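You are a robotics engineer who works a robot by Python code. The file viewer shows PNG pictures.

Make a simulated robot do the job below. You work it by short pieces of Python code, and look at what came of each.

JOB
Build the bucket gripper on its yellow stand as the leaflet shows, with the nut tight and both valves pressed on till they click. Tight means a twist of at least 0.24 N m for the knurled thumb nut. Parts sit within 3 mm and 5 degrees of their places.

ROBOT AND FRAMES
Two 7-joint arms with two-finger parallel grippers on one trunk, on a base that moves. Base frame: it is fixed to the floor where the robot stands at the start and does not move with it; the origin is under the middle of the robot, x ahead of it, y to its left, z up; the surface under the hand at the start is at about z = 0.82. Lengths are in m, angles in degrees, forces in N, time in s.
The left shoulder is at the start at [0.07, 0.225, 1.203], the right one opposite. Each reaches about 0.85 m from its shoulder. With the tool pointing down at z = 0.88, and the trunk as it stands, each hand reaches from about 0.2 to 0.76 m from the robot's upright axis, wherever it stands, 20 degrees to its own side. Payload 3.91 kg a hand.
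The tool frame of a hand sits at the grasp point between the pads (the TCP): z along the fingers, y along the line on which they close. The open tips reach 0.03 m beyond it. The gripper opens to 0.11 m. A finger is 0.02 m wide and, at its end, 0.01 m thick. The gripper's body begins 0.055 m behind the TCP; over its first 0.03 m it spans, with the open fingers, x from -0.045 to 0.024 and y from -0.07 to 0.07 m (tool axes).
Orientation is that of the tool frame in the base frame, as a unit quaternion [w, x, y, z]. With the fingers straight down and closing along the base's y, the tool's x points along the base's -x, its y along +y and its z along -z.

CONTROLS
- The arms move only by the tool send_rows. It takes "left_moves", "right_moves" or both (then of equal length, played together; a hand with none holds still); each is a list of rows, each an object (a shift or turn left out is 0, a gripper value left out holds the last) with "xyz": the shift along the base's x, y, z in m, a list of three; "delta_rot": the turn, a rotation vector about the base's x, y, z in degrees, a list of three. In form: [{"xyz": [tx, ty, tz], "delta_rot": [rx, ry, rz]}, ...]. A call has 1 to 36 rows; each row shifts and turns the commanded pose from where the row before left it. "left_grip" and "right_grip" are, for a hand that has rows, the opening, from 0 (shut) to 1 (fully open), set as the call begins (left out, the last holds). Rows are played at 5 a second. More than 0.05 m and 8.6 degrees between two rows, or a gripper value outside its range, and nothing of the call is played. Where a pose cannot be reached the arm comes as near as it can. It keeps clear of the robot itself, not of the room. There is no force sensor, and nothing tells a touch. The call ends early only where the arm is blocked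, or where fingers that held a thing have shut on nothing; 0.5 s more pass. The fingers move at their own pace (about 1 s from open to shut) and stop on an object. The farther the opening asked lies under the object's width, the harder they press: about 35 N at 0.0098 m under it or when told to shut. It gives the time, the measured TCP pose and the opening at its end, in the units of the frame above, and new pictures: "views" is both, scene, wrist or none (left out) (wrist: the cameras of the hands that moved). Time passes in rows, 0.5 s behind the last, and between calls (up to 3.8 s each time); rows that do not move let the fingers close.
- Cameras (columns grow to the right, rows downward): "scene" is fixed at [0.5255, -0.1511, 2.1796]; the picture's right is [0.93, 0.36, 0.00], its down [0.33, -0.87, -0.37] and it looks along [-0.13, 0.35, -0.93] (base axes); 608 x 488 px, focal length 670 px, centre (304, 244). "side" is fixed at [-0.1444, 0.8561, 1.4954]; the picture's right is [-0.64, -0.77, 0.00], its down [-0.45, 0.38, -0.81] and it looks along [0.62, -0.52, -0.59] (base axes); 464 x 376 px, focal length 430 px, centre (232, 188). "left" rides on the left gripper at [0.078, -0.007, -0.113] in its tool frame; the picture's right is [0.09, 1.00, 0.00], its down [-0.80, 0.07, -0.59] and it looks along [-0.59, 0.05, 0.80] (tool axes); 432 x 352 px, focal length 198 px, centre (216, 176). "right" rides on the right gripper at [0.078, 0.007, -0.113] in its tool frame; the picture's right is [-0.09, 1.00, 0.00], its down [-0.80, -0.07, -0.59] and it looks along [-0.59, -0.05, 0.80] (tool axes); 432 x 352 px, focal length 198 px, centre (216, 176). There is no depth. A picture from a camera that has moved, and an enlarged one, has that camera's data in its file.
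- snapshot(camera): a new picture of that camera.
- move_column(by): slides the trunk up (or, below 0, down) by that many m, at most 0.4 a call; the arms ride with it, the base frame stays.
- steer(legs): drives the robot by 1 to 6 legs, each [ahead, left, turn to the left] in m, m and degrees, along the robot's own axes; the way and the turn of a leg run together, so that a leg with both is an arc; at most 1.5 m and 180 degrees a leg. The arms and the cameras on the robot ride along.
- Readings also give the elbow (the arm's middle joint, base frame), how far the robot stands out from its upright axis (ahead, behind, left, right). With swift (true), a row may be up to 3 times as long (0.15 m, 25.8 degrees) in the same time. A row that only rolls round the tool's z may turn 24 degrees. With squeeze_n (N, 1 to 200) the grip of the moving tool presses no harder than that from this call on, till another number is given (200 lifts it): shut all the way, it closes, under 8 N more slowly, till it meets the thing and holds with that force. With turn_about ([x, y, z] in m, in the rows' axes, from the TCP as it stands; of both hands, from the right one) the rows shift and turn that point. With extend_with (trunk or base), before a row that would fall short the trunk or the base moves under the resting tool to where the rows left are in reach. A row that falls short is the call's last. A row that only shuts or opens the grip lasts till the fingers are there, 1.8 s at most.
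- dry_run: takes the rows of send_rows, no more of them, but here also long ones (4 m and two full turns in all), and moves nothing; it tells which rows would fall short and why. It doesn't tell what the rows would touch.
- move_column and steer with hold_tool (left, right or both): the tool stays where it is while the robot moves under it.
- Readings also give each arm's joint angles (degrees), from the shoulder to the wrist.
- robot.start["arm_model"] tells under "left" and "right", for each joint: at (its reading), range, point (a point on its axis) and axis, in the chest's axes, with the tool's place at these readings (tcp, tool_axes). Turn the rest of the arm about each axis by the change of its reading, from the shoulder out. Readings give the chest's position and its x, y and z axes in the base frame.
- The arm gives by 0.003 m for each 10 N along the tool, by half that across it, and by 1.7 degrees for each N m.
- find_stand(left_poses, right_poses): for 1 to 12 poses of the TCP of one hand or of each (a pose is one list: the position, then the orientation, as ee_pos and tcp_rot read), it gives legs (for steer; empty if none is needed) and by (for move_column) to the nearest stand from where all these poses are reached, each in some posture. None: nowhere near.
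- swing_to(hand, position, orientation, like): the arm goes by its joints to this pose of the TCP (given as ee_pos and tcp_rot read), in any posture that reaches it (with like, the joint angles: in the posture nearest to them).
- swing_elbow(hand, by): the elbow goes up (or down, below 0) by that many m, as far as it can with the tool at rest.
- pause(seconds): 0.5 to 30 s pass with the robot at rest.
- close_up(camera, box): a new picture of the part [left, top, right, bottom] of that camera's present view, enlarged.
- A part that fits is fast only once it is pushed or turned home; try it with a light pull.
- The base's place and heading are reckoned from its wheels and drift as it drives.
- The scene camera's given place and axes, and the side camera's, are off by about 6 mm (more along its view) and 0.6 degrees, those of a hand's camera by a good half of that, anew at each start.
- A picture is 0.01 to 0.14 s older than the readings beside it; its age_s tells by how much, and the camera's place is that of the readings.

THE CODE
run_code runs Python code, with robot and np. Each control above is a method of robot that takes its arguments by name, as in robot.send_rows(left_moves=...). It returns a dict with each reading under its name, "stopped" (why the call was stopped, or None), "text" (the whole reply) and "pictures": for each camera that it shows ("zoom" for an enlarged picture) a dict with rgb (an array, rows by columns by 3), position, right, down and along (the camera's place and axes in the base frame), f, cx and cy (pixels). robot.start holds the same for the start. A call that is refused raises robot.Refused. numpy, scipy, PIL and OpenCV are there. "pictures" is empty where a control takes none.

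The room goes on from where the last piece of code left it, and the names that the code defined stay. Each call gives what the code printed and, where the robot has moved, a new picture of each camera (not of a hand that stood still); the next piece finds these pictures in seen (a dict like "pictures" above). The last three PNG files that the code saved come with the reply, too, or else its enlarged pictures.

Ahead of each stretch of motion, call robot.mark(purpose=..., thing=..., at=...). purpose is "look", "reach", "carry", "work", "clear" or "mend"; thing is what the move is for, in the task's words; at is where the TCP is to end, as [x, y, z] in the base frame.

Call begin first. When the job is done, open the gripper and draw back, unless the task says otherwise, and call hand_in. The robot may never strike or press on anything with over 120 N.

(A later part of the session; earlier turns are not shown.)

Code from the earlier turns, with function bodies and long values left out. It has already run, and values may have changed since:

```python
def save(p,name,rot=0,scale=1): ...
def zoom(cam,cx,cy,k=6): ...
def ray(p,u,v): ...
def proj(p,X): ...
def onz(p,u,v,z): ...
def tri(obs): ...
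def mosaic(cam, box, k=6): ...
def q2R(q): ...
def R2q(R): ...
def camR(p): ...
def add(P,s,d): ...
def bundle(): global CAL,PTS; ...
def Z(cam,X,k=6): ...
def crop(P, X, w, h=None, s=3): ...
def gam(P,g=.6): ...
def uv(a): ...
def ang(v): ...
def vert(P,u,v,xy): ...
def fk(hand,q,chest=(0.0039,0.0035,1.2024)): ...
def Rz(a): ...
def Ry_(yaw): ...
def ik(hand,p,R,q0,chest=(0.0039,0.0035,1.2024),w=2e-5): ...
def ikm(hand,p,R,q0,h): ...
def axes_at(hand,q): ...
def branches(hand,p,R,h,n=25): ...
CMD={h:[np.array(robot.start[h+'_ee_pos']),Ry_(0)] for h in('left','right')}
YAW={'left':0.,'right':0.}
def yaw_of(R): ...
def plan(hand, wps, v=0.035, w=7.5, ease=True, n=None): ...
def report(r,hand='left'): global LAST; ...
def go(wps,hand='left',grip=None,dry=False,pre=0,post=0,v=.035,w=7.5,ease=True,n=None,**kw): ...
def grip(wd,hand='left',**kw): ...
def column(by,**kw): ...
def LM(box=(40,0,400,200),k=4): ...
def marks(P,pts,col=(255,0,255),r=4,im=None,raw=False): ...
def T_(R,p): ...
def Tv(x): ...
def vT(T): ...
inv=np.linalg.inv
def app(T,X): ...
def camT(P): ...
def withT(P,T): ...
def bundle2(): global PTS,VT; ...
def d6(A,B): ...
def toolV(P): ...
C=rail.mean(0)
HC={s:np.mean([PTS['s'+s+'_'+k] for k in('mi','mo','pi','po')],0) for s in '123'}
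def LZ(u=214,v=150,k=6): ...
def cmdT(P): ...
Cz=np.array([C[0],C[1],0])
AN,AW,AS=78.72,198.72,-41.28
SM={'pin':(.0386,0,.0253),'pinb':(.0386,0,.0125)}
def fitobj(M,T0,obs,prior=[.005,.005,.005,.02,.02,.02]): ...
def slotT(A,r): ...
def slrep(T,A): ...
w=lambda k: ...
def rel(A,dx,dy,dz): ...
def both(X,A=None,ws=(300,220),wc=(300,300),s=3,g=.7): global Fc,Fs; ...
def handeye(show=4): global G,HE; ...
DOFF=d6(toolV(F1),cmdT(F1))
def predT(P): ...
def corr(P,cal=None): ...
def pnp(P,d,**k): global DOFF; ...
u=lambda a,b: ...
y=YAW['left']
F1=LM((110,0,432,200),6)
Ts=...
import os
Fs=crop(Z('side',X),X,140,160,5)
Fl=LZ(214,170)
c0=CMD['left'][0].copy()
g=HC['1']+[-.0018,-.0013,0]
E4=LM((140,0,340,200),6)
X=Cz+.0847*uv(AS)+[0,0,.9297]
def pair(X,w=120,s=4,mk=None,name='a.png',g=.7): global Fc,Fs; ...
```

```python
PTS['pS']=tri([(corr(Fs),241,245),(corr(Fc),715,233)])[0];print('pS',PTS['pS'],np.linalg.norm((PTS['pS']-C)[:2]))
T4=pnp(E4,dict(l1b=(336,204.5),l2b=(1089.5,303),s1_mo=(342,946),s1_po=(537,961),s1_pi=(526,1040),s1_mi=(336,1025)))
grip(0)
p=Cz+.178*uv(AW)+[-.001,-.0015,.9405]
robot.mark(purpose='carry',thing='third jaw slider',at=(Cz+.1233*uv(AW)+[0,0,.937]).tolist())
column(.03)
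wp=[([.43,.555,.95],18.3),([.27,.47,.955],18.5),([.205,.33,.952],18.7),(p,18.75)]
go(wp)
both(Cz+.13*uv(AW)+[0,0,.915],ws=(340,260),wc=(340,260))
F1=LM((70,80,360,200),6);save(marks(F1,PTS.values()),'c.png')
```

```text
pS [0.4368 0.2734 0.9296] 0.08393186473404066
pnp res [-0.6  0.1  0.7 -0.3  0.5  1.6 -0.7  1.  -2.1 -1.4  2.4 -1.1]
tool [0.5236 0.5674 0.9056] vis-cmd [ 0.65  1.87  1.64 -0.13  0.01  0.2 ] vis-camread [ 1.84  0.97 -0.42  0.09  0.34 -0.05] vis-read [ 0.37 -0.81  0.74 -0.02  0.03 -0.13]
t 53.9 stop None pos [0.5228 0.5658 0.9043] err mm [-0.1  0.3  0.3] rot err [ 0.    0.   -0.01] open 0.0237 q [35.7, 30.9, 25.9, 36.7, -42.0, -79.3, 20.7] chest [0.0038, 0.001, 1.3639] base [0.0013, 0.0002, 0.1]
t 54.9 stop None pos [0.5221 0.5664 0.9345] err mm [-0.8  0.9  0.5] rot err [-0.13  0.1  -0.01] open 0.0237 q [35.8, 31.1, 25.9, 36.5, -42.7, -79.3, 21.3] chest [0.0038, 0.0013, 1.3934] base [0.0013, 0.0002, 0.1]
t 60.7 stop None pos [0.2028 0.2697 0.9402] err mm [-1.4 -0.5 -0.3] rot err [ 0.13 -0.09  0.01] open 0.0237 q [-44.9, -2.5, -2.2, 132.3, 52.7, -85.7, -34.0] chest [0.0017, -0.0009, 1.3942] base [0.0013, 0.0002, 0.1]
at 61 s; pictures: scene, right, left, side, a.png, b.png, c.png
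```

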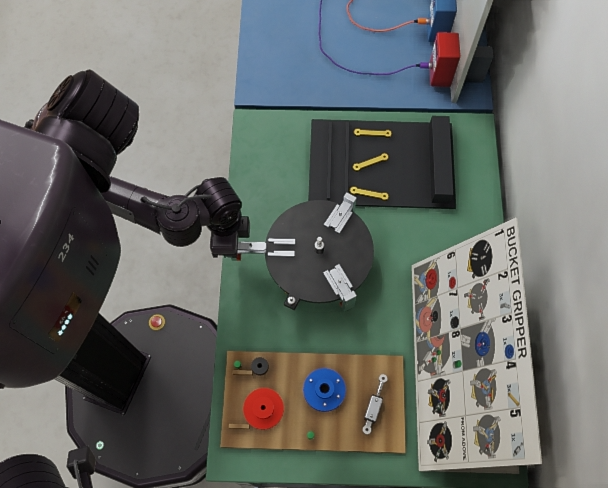

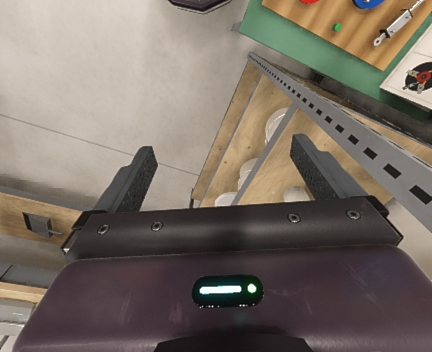

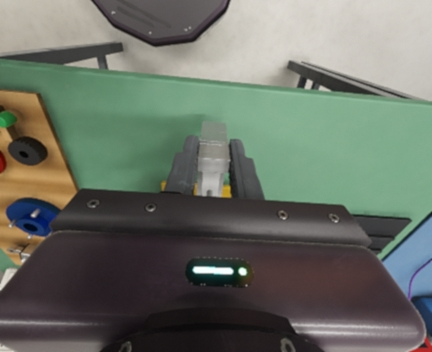

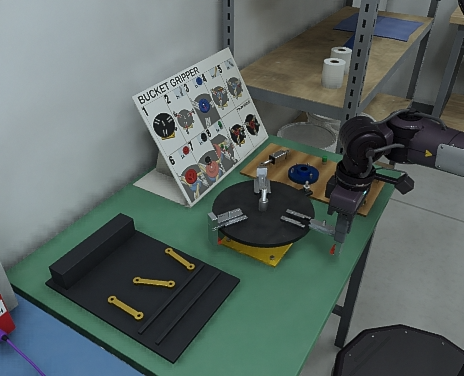

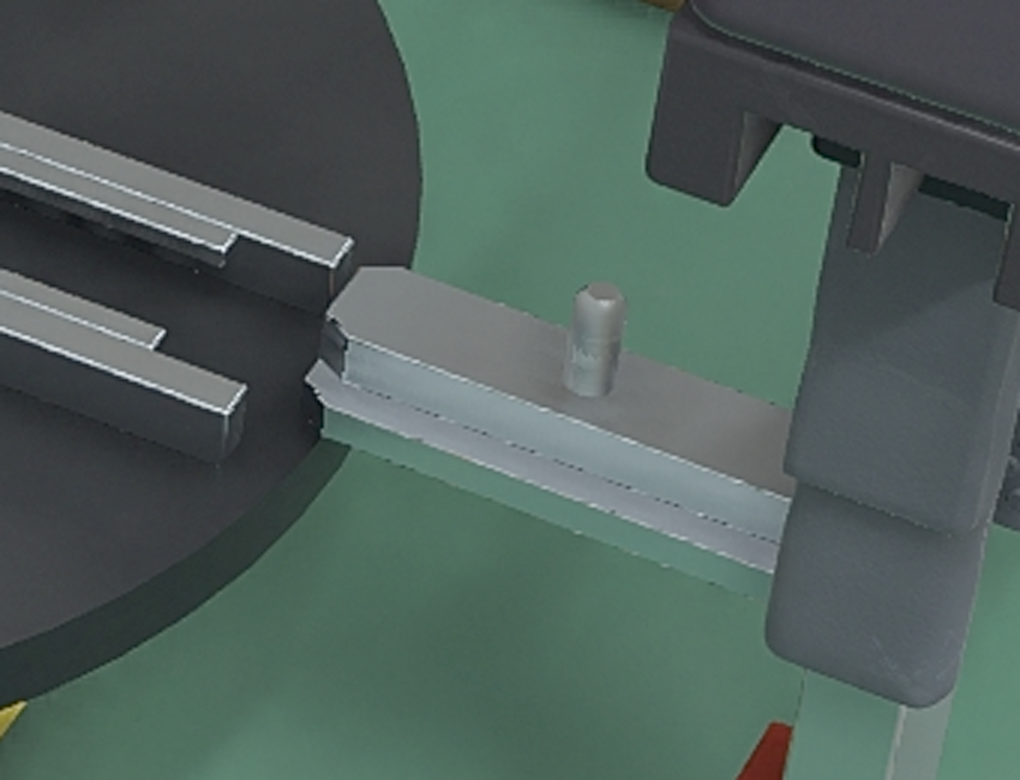

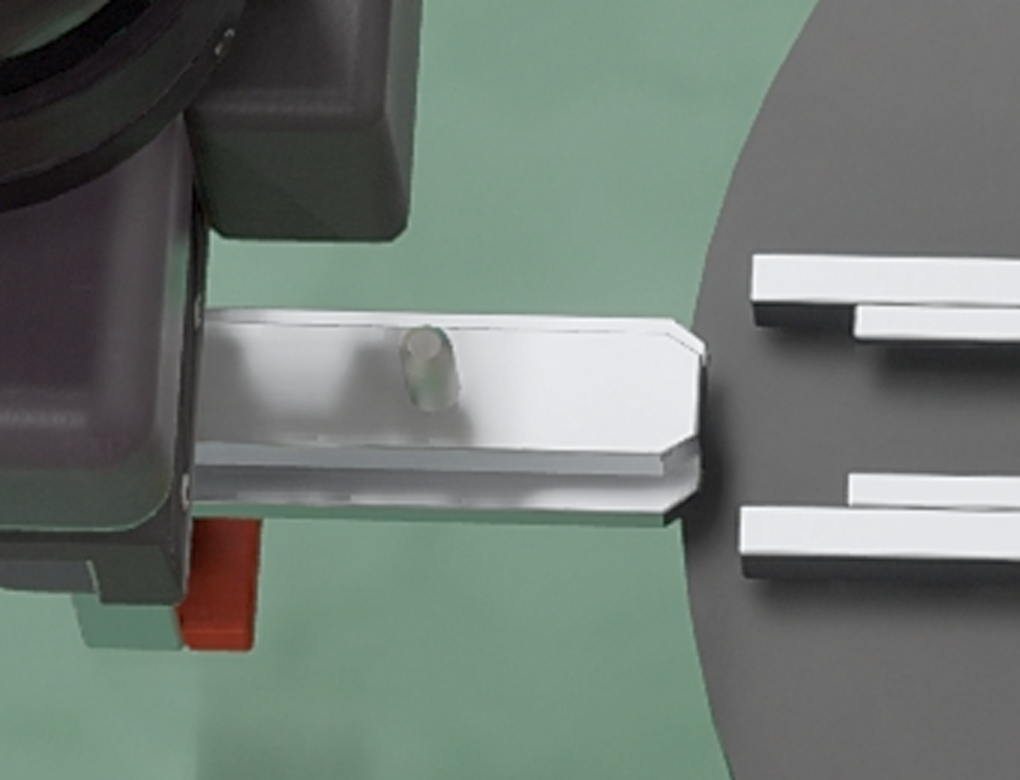

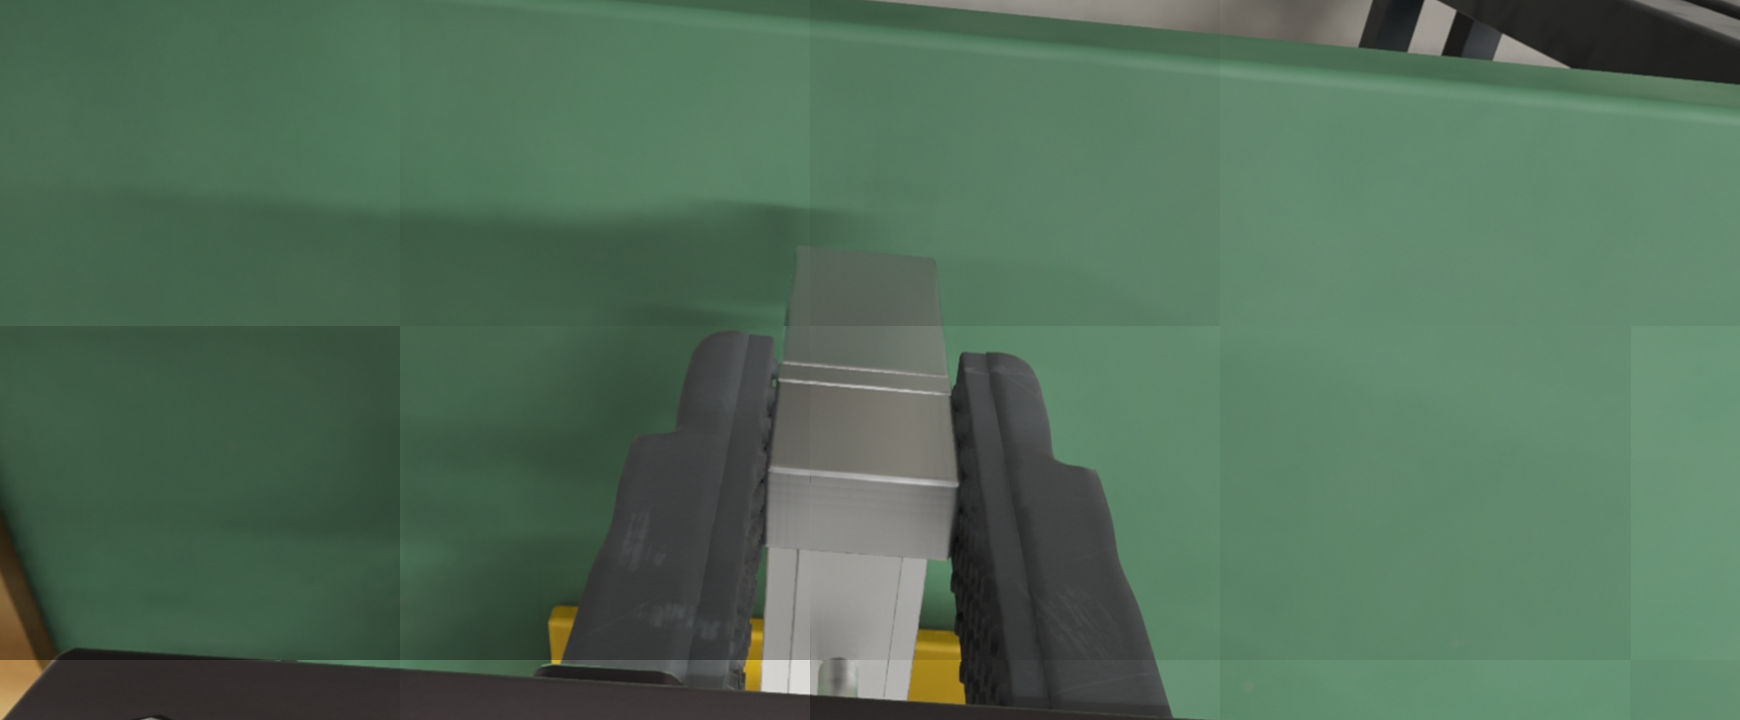

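```python
Ts=fitobj(SM,slotT(AW,.178),[(Fs,1,dict(pin=(602,291),scl=(349,338),snl=(327,313),snr=(360,266),scr=(405,267),fcl=(326,403),fnl=(305,378))),
 (Fc,1,dict(pin=(423,345),scl=(665,330),snl=(700,352),snr=(697,435),scr=(660,455),fcl=(672,319),fcr=(664,513),fnr=(701,490)))],prior=[.005,.005,.005,.003,.003,.003])
slrep(Ts,AW)
```

```text
res [ 1.2  0.3  0.  -1.4 -1.5 -0.4 -0.7 -1.1 -3.6 -1.5  0.6  2.7 -1.3  3.2 -0.3 -0.2  0.6  0.6  0.3 -0.4 -0.5 -0.5 -0.3 -1.1 -0.1  0.9 -1.4  0.1 -1.7  2.1]
head [-176.97   -1.58    2.4 ] pin [-138.37   -1.56    2.42] nose [-108.37   -1.54    2.43] rot [ 0.1  -0.02  0.04]
at 61 s; pictures: none, as the robot has not moved
```

```python
y=YAW['left']
go([(rel(AW,2,1.5,-2.6),y),(rel(AW,7,1.6,-3.4),y),(rel(AW,13,1.6,-3.5),y)],v=.004)
both(Cz+.11*uv(AW)+[0,0,.915],ws=(300,200),wc=(300,160))
```

```text
t 62.3 stop None pos [0.2155 0.2756 0.9366] err mm [-0.5 -0.3 -0.4] rot err [ 0.23  0.04 -0.11] open 0.0237 q [-42.3, -1.8, -1.1, 130.6, 52.1, -87.2, -33.8] chest [0.0017, -0.001, 1.3942] base [0.0013, 0.0002, 0.1]
at 62 s; pictures: scene, left, side, a.png, b.png
```

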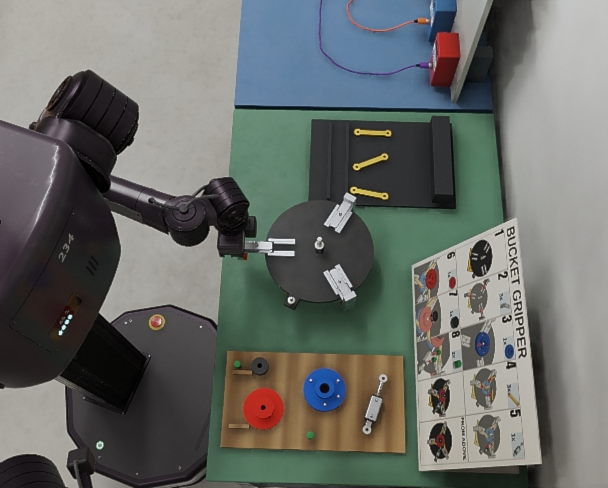

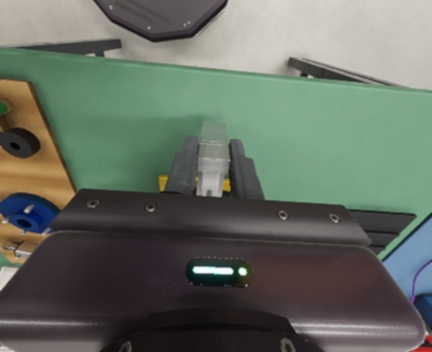

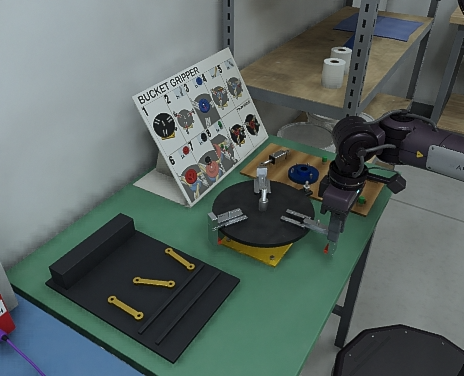

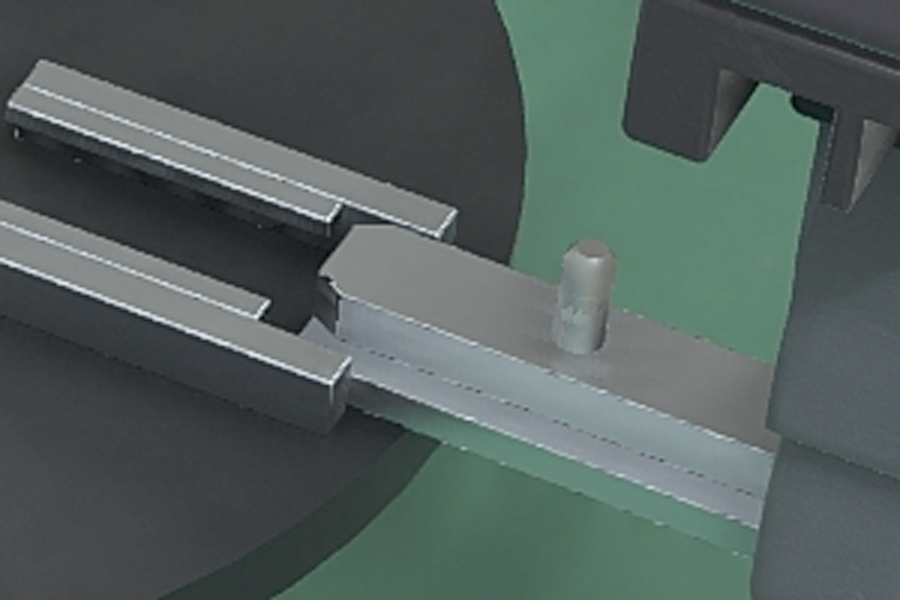

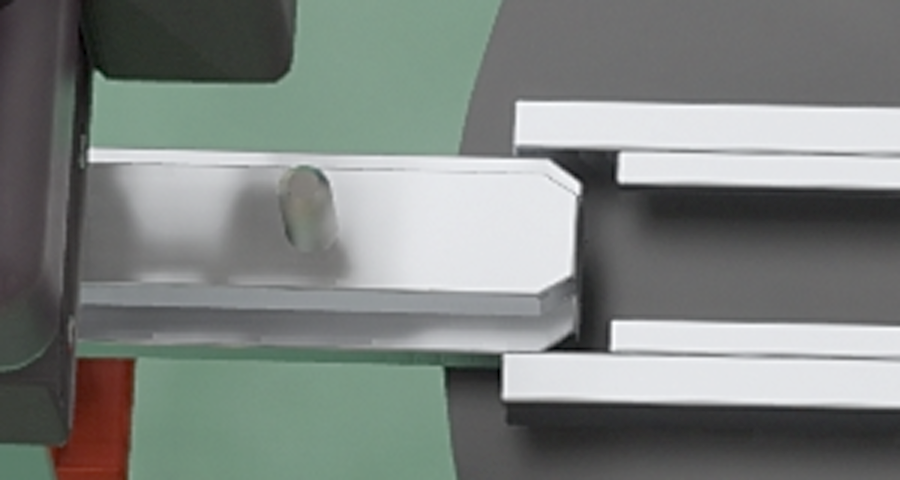

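```python
Ts=fitobj(SM,slotT(AW,.164),[(Fs,1,dict(pin=(592,248),scl=(340,295),snl=(319,271),snr=(353,224),scr=(396,225))),
 (Fc,1,dict(pin=(303,184),scl=(544,172),snl=(578,194),snr=(575,275),scr=(539,295),fcl=(549,159),fcr=(542,351),fnr=(578,331)))],prior=[.005,.005,.005,.003,.003,.003])
slrep(Ts,AW)
nose=app(inv(slotT(AW,0))@Ts,[.0686,0,0])*1000
if nose[2]<-.1 and abs(nose[1])<.7:
    dx=-nose[0]+30-84.3
    robot.mark(purpose='work',thing='third jaw slider',at=rel(AW,dx,0,0).tolist())
    go([(rel(AW,12,-nose[1],-.1),y),(rel(AW,dx,-nose[1],.5),y)],v=.006)
    pair(Cz+.0841*uv(AW)+[0,0,.9297],240,3)
```

```text
res [-0.1  1.1  0.4 -0.4 -1.4  0.  -0.8 -0.4 -2.6 -0.9 -0.5  0.5 -0.  -0.5  0.4 -1.5 -0.2 -0.4 -0.5 -1.   0.   1.2 -1.4  1.5 -1.1  1.6]
head [-164.23    0.43    0.05] pin [-125.63    0.46    0.01] nose [-95.63   0.48  -0.01] rot [0.07 0.06 0.04]
at 62 s; pictures: none, as the robot has not moved
```

```python
dx=-nose[0]+30-84.5
robot.mark(purpose='work',thing='third jaw slider',at=rel(AW,dx,0,0).tolist())
go([(rel(AW,3,-.3,-.3),y),(rel(AW,12,-.45,-.3),y),(rel(AW,dx,-.45,.7),y)],v=.006)
pair(Cz+.0841*uv(AW)+[0,0,.9297],240,3)
```

```text
t 64.4 stop None pos [0.2535 0.287  0.9383] err mm [-1.6 -1.6  0.6] rot err [-0.21  0.55  0.01] open 0.0237 q [-34.3, 3.0, 0.0, 126.1, 50.5, -93.4, -30.0] chest [0.0032, -0.0002, 1.3938] base [0.0013, 0.0002, 0.1]
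at 64 s; pictures: scene, left, side, a.png
```

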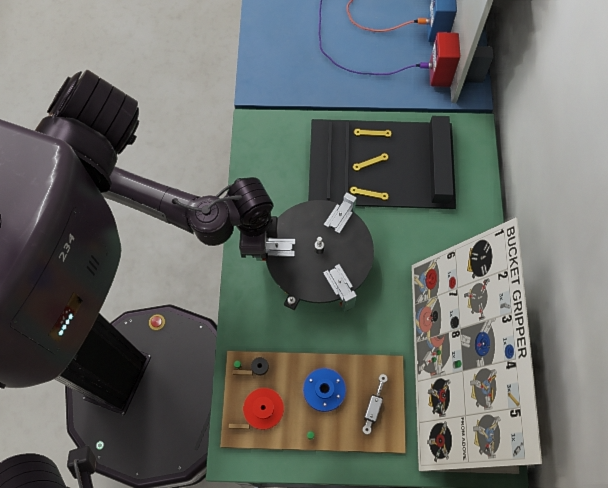

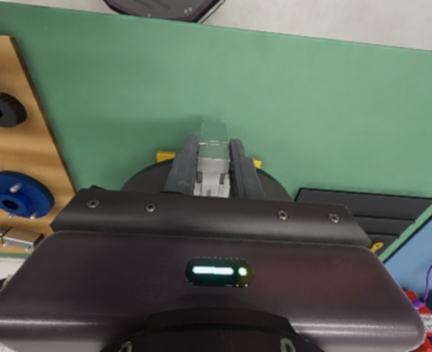

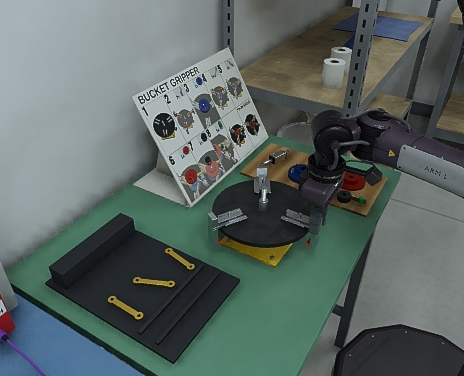

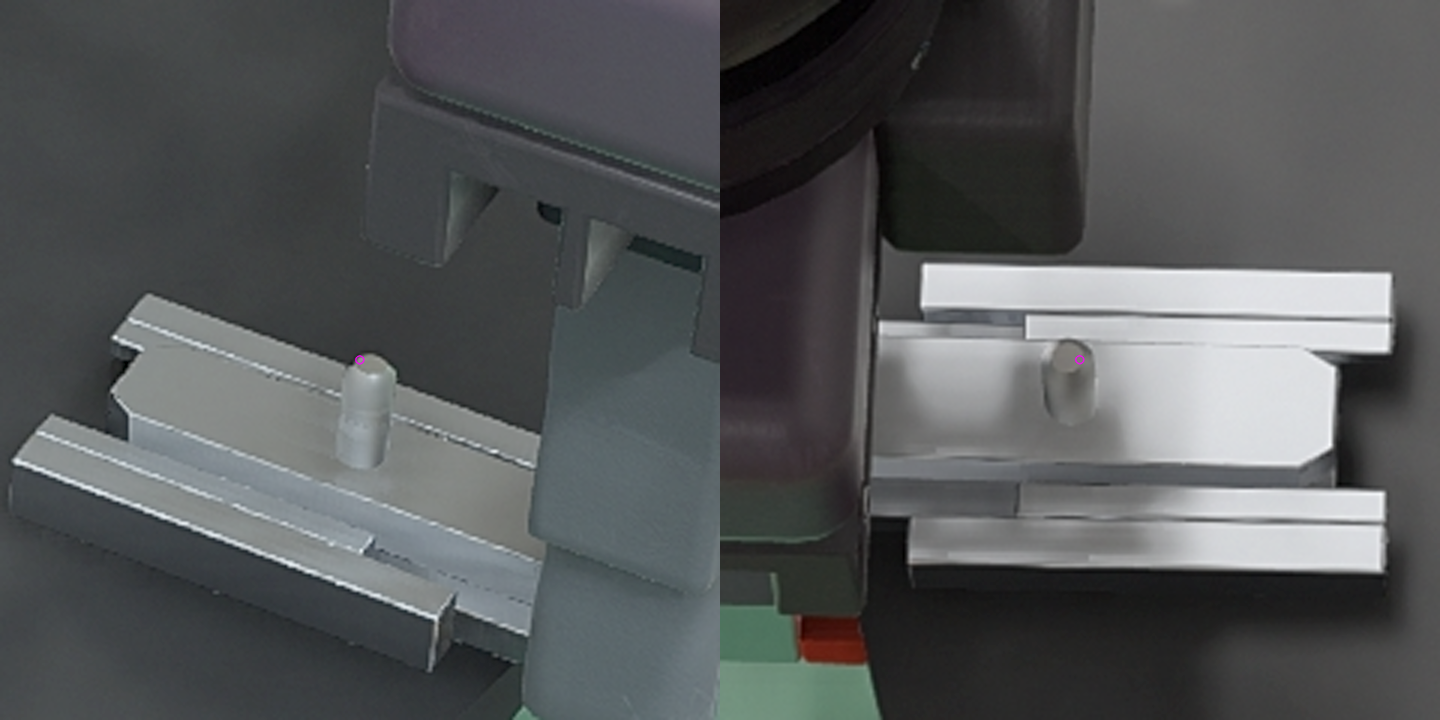

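```python
go([(rel(AW,1.0,0,0),y)])
c0=CMD['left'][0].copy()
robot.mark(purpose='clear',thing='third jaw slider',at=(c0+[0,0,.035]).tolist())
grip(.054)
pair(Cz+.0841*uv(AW)+[0,0,.9297],100,4)
```

```text
t 64.8 stop None pos [0.2521 0.2899 0.9374] err mm [-3.9  0.9 -0.3] rot err [-0.22  0.66  0.01] open 0.0237 q [-34.1, 3.0, 0.1, 126.0, 50.4, -93.5, -30.0] chest [0.0029, -0.0002, 1.3938] base [0.0013, 0.0002, 0.1]
t 65.8 stop None pos [0.2564 0.2898 0.9384] err mm [0.4 0.8 0.7] rot err [-0.02  0.11 -0.11] open 0.0536 q [-34.0, 2.8, 0.2, 126.0, 50.4, -93.2, -30.2] chest [0.0028, -0.0006, 1.3939] base [0.0013, 0.0002, 0.1]
at 66 s; pictures: scene, left, side, a.png
```

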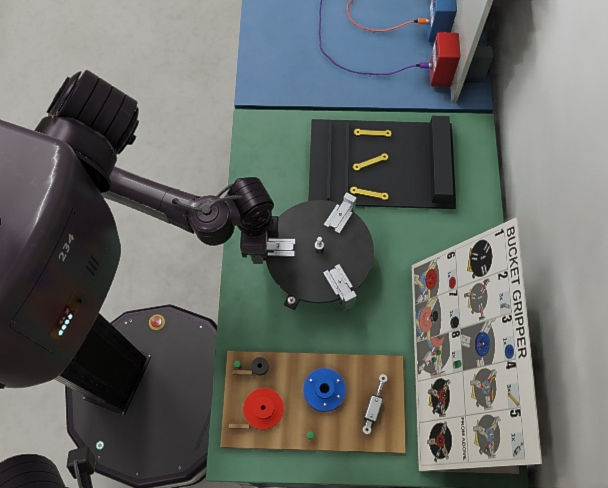

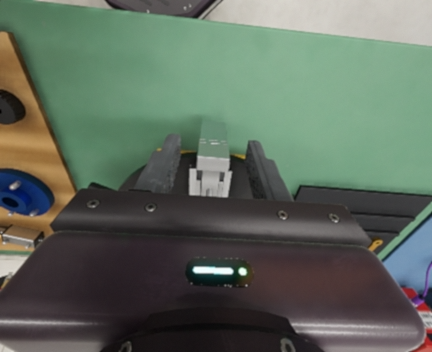

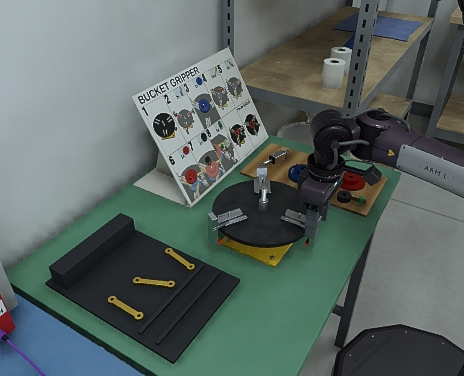

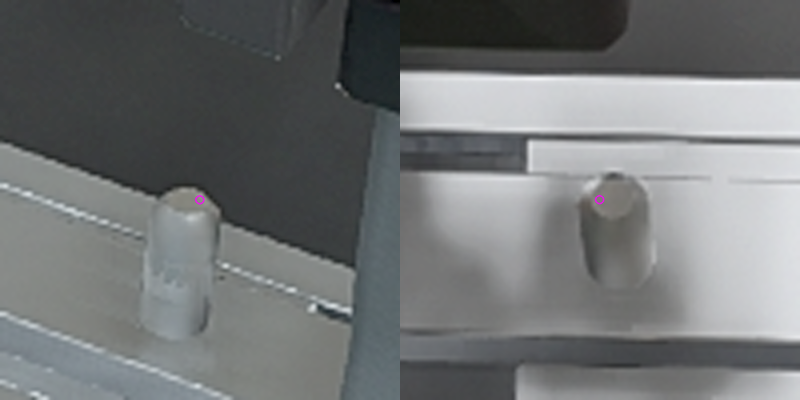

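```python
PTS['pW']=tri([(corr(Fs),187,198),(corr(Fc),613,199)])[0];print('pW',PTS['pW'],np.linalg.norm((PTS['pW']-C)[:2]))
for k in list(PTS):
    if k[0]=='s' and k!='stud': PTS.pop(k)
hc=(PTS['h1']+PTS['h2']+PTS['h4'])/3
g=hc-.002*uv(-10)+[-.001,-.0015,0];g[2]=.892
robot.mark(purpose='reach',thing='blue hub',at=[g[0],g[1],.871])
go([(c0+[-.002,-.002,.038],18),([.39,.15,.972],0),(g+[-.002,.002,.012],-9.8),(g,-10)])
F1=LM((70,0,360,200),6);save(marks(F1,PTS.values()),'c.png')
```

```text
pW [0.2951 0.3023 0.9295] 0.08299139731018292
DRY 13 left hand would fall short: row 1, 2, 4 (row 1: the arm would meet the robot's body; short by 0.008 m and 0.0 degrees; another posture of the arm reaches the last pose; with extend_with the robot looks for a place from which the rows are in reach)
Traceback (most recent call last):
  File "code49", line 8, in <module>
    go([(c0+[-.002,-.002,.038],18),([.39,.15,.972],0),(g+[-.002,.002,.012],-9.8),(g,-10)])
    ~~^^^^^^^^^^^^^^^^^^^^^^^^^^^^^^^^^^^^^^^^^^^^^^^^^^^^^^^^^^^^^^^^^^^^^^^^^^^^^^^^^^^^
  File "code14", line 41, in go
    if not dry: raise RuntimeError('not moved')
                ^^^^^^^^^^^^^^^^^^^^^^^^^^^^^^^
RuntimeError: not moved
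at 66 s; pictures: scene, side
```

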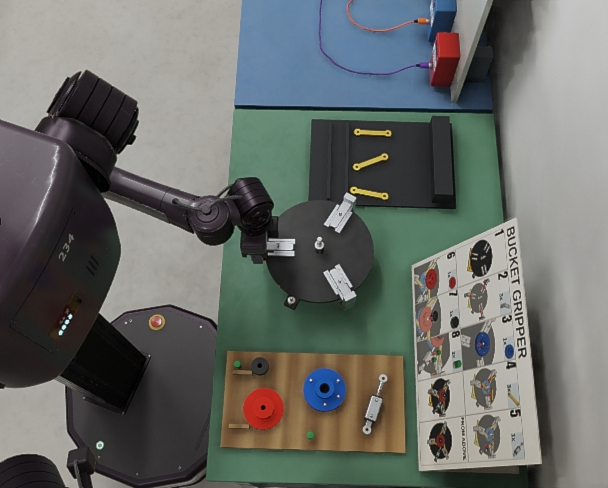

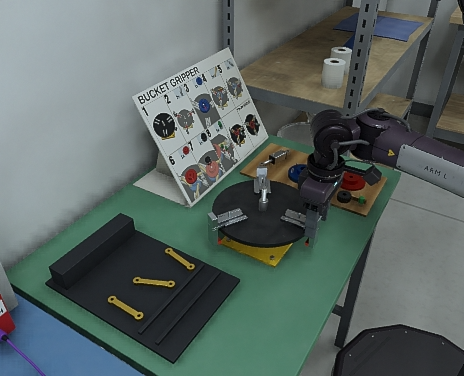

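```python
print(LAST['left_elbow'])
end=[(g+[-.002,.002,.012],-9.8),(g,-10)]
for wp in([(c0+[0,0,.036],18.7)],
 [(c0+.02*uv(18.7)+[0,0,.036],18.7)],
 [(c0+.012*uv(18.7)+[0,0,.036],18.7),([.34,.25,.975],10),([.43,.15,.965],0)]+end,
 [(c0+.0*uv(18.7)+[0,0,.036],18.7),([.34,.25,.975],10),([.43,.15,.965],0)]+end):
    go(wp,dry=True);go(wp,dry=True,v=.02)
```

```text
[-0.0796, 0.2393, 1.1345]
DRY 2 left hand would fall short: row 2 (row 2: the arm would meet the robot's body; short by 0.018 m and 0.0 degrees; another posture of the arm reaches the last pose; with extend_with the robot looks for a place from which the rows are in reach)
DRY 4 left hand would fall short: row 3, 4 (row 3: the arm would meet the robot's body; short by 0.01 m and 0.0 degrees; another posture of the arm reaches the last pose; with extend_with the robot looks for a place from which the rows are in reach)
DRY 2 left hand would fall short: row 1, 2 (row 1: the arm would meet the robot's body; short by 0.014 m and 0.0 degrees; another posture of the arm reaches the last pose; with extend_with the robot looks for a place from which the rows are in reach)
DRY 4 left hand would fall short: row 2, 3, 4 (row 2: the arm would meet the robot's body; short by 0.008 m and 0.0 degrees; another posture of the arm reaches the last pose; with extend_with the robot looks for a place from which the rows are in reach)
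DRY 13 left hand would fall short: row 2, 3, 4, 5, 6, 7 (row 2: the arm would meet the robot's body; short by 0.028 m and 1.0 degrees; another posture of the arm reaches the last pose; with extend_with the robot looks for a place from which the rows are in reach)
DRY 21 left hand would fall short: row 2, 3, 4, 5, 6, 7, 8, 9, 10, 11, 12, 13, 14 (row 2: the arm would meet the robot's body; short by 0.01 m and 0.0 degrees; another posture of the arm reaches the last pose; with extend_with the robot looks for a place from which the rows are in reach)
DRY 13 left hand would fall short: row 2, 3, 4, 5, 6, 7 (row 2: the arm would meet the robot's body; short by 0.025 m and 1.0 degrees; another posture of the arm reaches the last pose; with extend_with the robot looks for a place from which the rows are in reach)
DRY 21 left hand would fall short: row 2, 3, 4, 5, 6, 7, 8, 9, 10, 11, 12, 13, 14 (row 2: the arm would meet the robot's body; short by 0.009 m and 0.0 degrees; another posture of the arm reaches the last pose; with extend_with the robot looks for a place from which the rows are in reach)
at 66 s; pictures: scene, side
```

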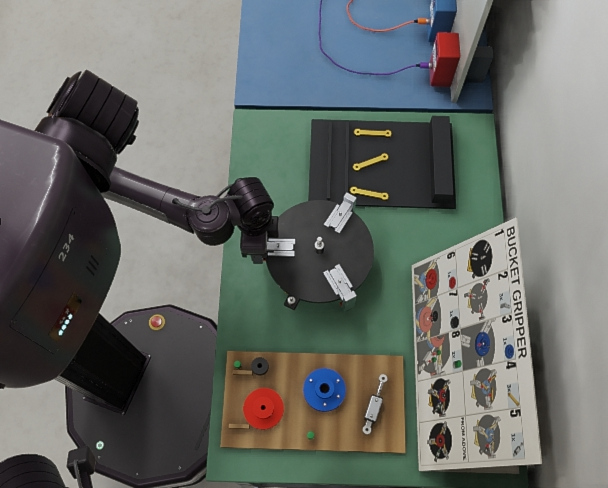

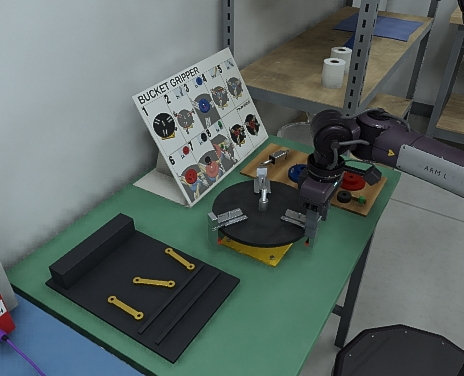

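```python
for wp in([(c0-.022*uv(18.7)+[0,0,.012],18.7)],
 [(c0-.022*uv(18.7)+[0,0,.012],17),(c0+[0,-.05,.03],-15)],
 [(c0-.022*uv(18.7)+[0,0,.012],17),(c0+[0,-.05,.03],-15),([.36,.16,.965],-40)]+end,
 [(c0-.022*uv(18.7)+[0,0,.005],18),([.26,.2,.94],10),([.36,.135,.93],0)]+end,
 [(c0-.022*uv(18.7)+[0,0,.005],18),([.26,.2,.93],0),([.36,.135,.92],-10)]+end):
    go(wp,dry=True)
```

```text
DRY 1 every row is in reach
DRY 7 every row is in reach
DRY 16 left hand would fall short: row 11, 12, 13, 14 (row 11: the arm would meet the robot's body; short by 0.009 m and 1.0 degrees; another posture of the arm reaches the last pose; with extend_with the robot looks for a place from which the rows are in reach)
DRY 13 every row is in reach
DRY 13 left hand would fall short: row 8 (row 8: the arm would meet the robot's body; short by 0.018 m and 0.0 degrees; another posture of the arm reaches the last pose; with extend_with the robot looks for a place from which the rows are in reach)
at 66 s; pictures: scene, side
```

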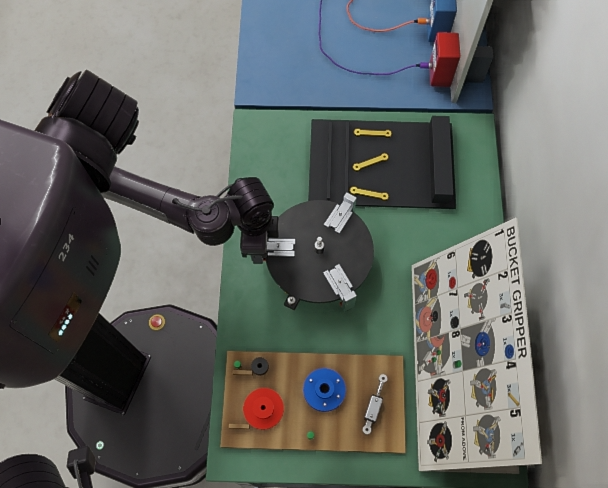

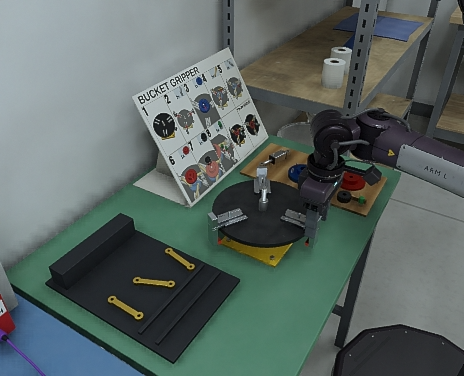

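```python
from scipy.spatial import cKDTree
def boxpts(T,lo,hi,st=.003):
    g=[np.linspace(a,b,max(2,int((b-a)/st)+1)) for a,b in zip(lo,hi)]
    P=np.stack(np.meshgrid(*g),-1).reshape(-1,3);m=(np.isclose(P,lo)|np.isclose(P,hi)).any(1);return app(T,P[m])
def cylpts(c,r,z0,z1,st=.003):
    out=[]
    for rr,zz in [(r,z) for z in np.linspace(z0,z1,max(2,int((z1-z0)/st)+1))]+[(q,z1) for q in np.arange(0.0005,r,st)]:
        a=np.linspace(0,2*np.pi,max(4,int(6.3*rr/st)),endpoint=False);out.append(np.stack([c[0]+rr*np.cos(a),c[1]+rr*np.sin(a),0*a+zz],1))
    return np.vstack(out)
OB={'disc':cylpts(C,.1113,.895,.9054),'stud':np.vstack([cylpts(C,.005,.93,.9617),cylpts(C,.01,.905,.93)]),'tab':np.vstack([boxpts(T_(Rz(-96.26),Cz),[.11,-.015,.895],[.139,.015,.9054]),cylpts(PTS['anchor'],.008,.905,.917),cylpts(PTS['anchor'],.003,.917,.93)])}
for n,A in(('N',AN),('S',AS),('W',AW)):
    T=slotT(A,.1225);OB['sl'+n]=np.vstack([boxpts(T,[-.006,-.012,-.044],[.006,.012,.027]),boxpts(T,[0,-.0075,0],[.069,.0075,.012]),boxpts(T,[.019,-.018,0],[.073,.018,.008]),cylpts(PTS['p'+n],.003,.917,.93)])
OB['hub']=cylpts(hc,.041,.828,.8525);OB['red']=cylpts(PTS['red'],.04,.828,.8465);OB['nut']=cylpts(PTS['nut'],.0175,.828,.8443);OB['v1']=cylpts(PTS['v1'],.007,.828,.8515);OB['v2']=cylpts(PTS['v2'],.007,.828,.8515)
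OB['cyl']=boxpts(np.eye(4),[.567,.024,.828],[.59,.145,.858])
def clear(G_,op,held=None,skip=()):
    F=np.vstack([boxpts(np.eye(4),[-.01,op/2,0.008],[.01,op/2+.01,.03]),boxpts(np.eye(4),[-.011,op/2,-.055],[.011,op/2+.017,.008],.005)]);F=np.vstack([F,F*[1,-1,1],boxpts(np.eye(4),[-.045,-.07,-.06],[.024,.07,-.055],.01)])
    if held is not None: F=np.vstack([F,held])
    tt=np.linspace(0,len(G_)-1,(len(G_)-1)*5+1);Gi=np.stack([np.interp(tt,np.arange(len(G_)),G_[:,i]) for i in range(4)],1)
    Gi=np.vstack([Gi[:1]]*2+[Gi]+[Gi[-1:]]*2);Gi=np.stack([np.convolve(Gi[:,i],np.ones(5)/5,'valid') for i in range(4)],1)
    W=np.array([app(T_(Ry_(q[3]),q[:3]+DOFF[:3]/1000),F) for q in Gi]);res={}
    for k,P in OB.items():
        if k in skip: continue
        d=cKDTree(P).query(W.reshape(-1,3),distance_upper_bound=.03)[0].reshape(len(Gi),-1).min(1)
        if d.min()<.03: res[k]=(float(round(d.min()*1000,1)),float(d.argmin()/5))
    print('clear mm,row',res)
wp=[(rel(AW,-30,-3,4),18),(rel(AW,-30,-55,10),15),([.29,.155,.935],8),([.38,.11,.922],0)]+end
G_=go(wp,dry=True,v=.03);clear(G_,.054)
```

```text
DRY 15 every row is in reach
clear mm,row {'disc': (7.5, 0.0), 'tab': (22.3, 8.0), 'slW': (11.9, 0.6), 'hub': (12.3, 15.0)}
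at 66 s; pictures: scene, side
```

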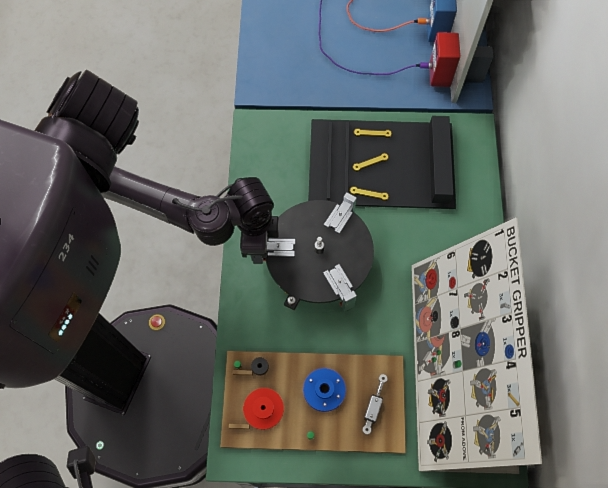

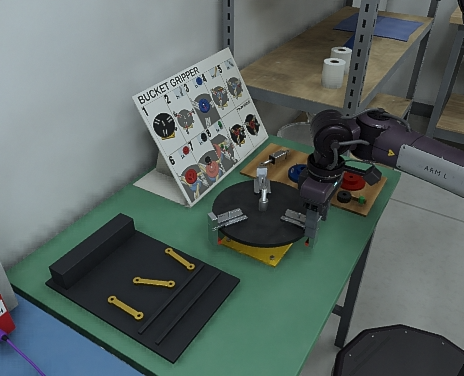

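```python
go(wp,v=.03)
F1=LM((70,0,360,200),6);save(marks(F1,PTS.values()),'c.png')
```

```text
t 69.3 stop None pos [0.4724 0.0753 0.892 ] err mm [-0.9 -0.4  0. ] rot err [0.13 0.22 0.24] open 0.0536 q [8.6, -3.3, -21.5, 81.3, 7.0, -90.6, 4.9] chest [0.0045, -0.0018, 1.3932] base [0.0013, 0.0002, 0.1]
at 69 s; pictures: scene, left, side, c.png
```

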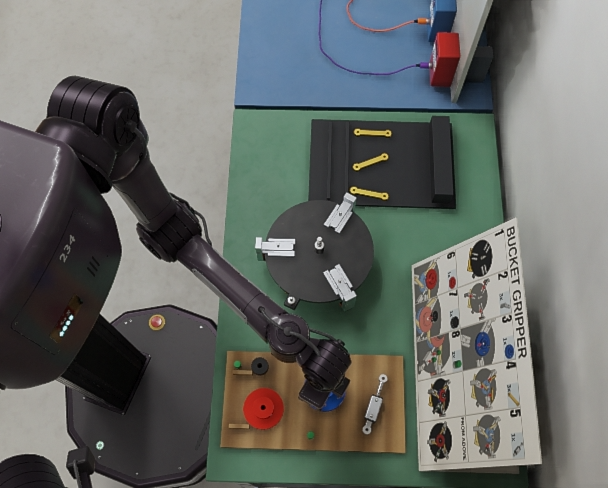

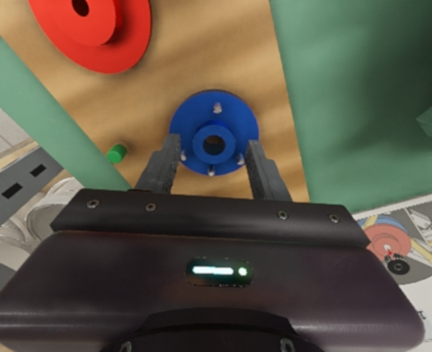

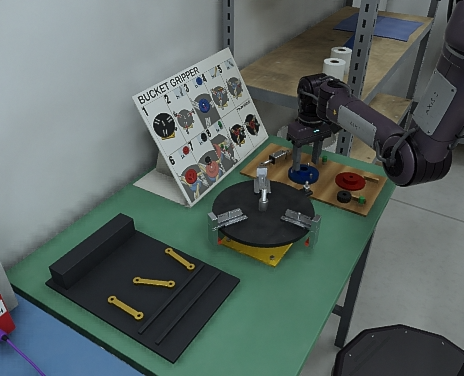

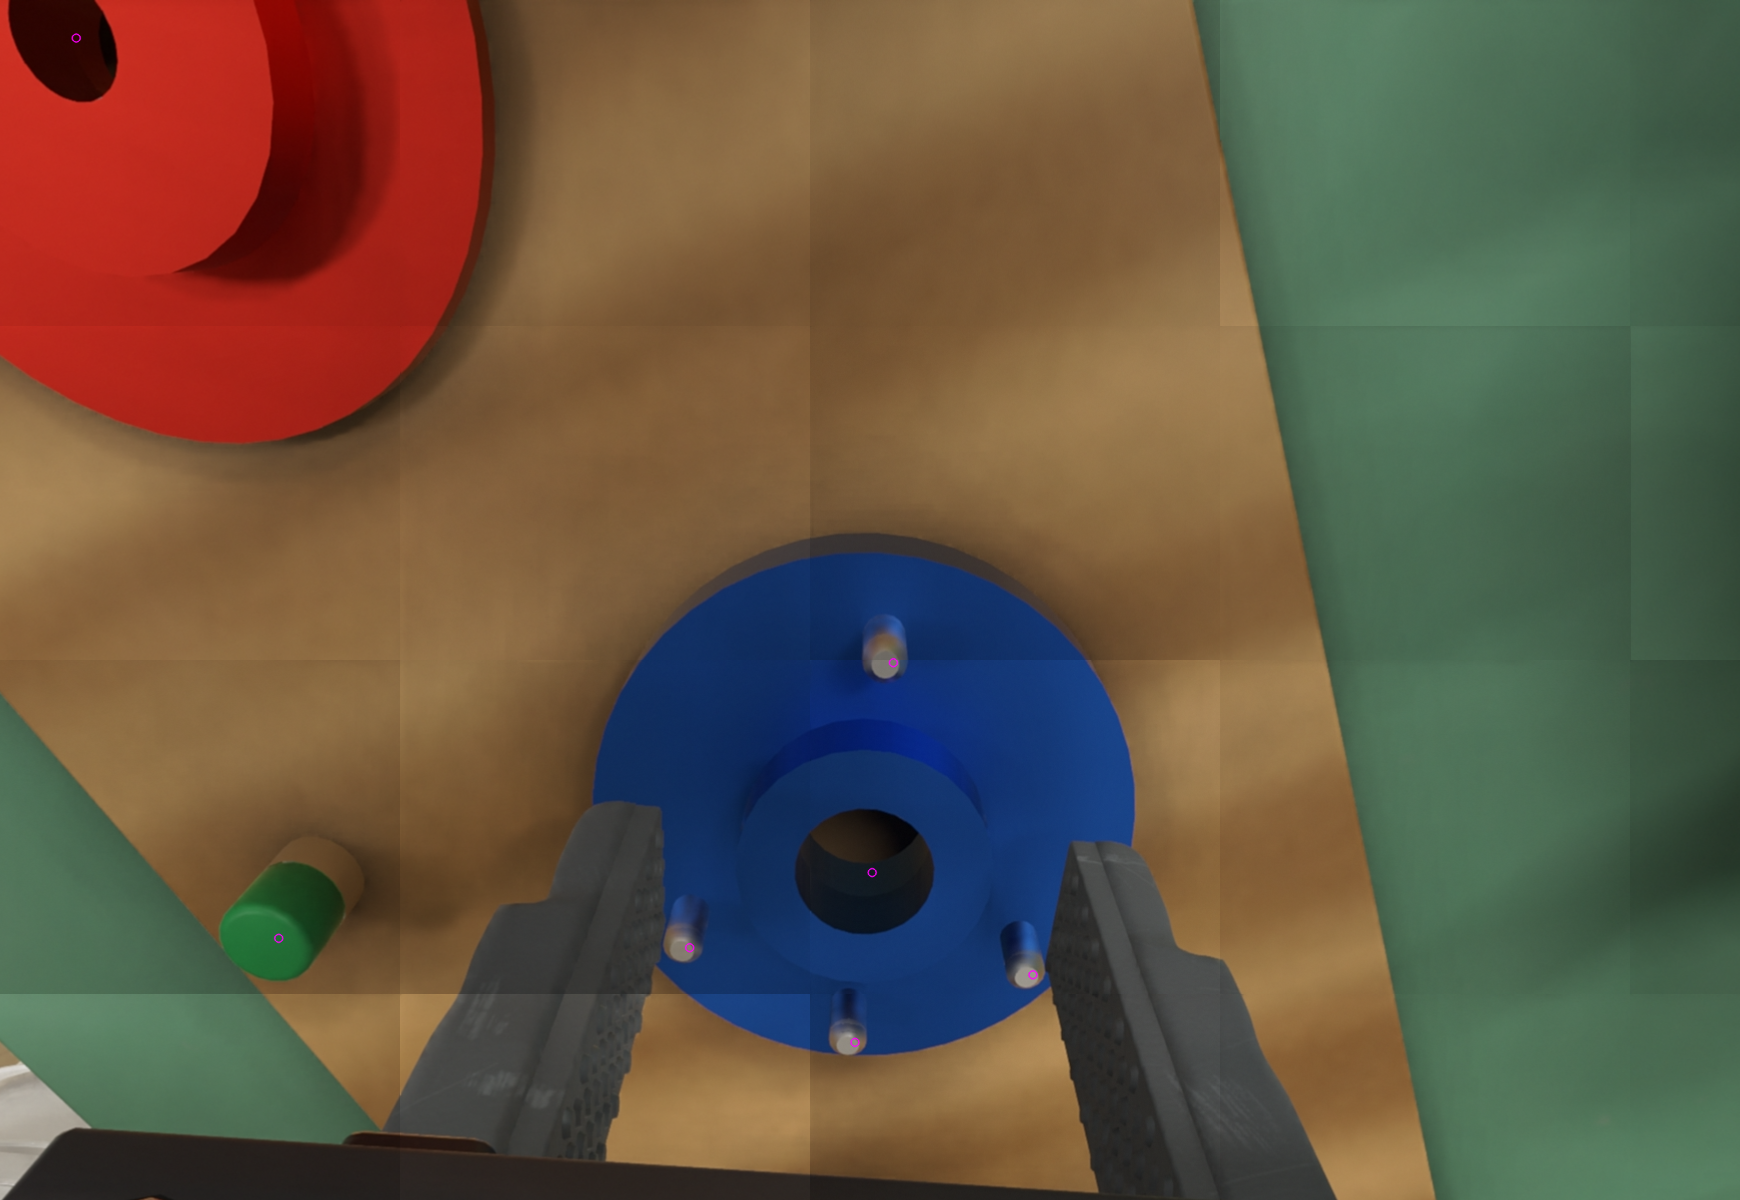

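```python
T=pnp(F1,dict(h1=(885,664),h2=(1026,977),h3=(847,1044),h4=(681,949),hub=(864.5,873),v2=(267,942)))
def tocmd(p): return np.array(p)-DOFF[:3]/1000
g=hc-.002*uv(-10);g[2]=.872
go([(tocmd(g)+[0,0,.012],-10-DOFF[5]),(tocmd(g),-10-DOFF[5])],v=.008)
grip(0)
F1=LM((70,60,300,200),6);save(marks(F1,PTS.values()),'c.png')
```

```text
pnp res [-0.5 -0.7  0.  -0.5  0.6  0.6 -0.   0.7 -0.4  1.1  0.5 -1.2]
tool [0.4732 0.077  0.8929] vis-cmd [-0.09  1.3   0.87  0.14  0.1   0.18] vis-camread [ 1.96  2.32 -0.78  0.08 -0.12 -0.04] vis-read [ 0.84  1.72  0.87  0.01 -0.12 -0.07]
t 70.5 stop None pos [0.4725 0.0754 0.8729] err mm [-1.9 -0.5  1.8] rot err [0.13 0.22 0.42] open 0.0536 q [8.8, -3.7, -21.0, 77.6, 6.8, -87.2, 4.7] chest [0.0048, -0.0019, 1.3932] base [0.0013, 0.0002, 0.1]
t 71.7 stop None pos [0.4727 0.075  0.8734] err mm [-1.7 -0.9  2.3] rot err [0.02 0.23 0.08] open 0.0368 q [8.7, -3.8, -20.8, 77.7, 6.5, -87.2, 4.4] chest [0.0047, -0.002, 1.3932] base [0.0013, 0.0002, 0.1]
at 72 s; pictures: scene, left, side, c.png
```

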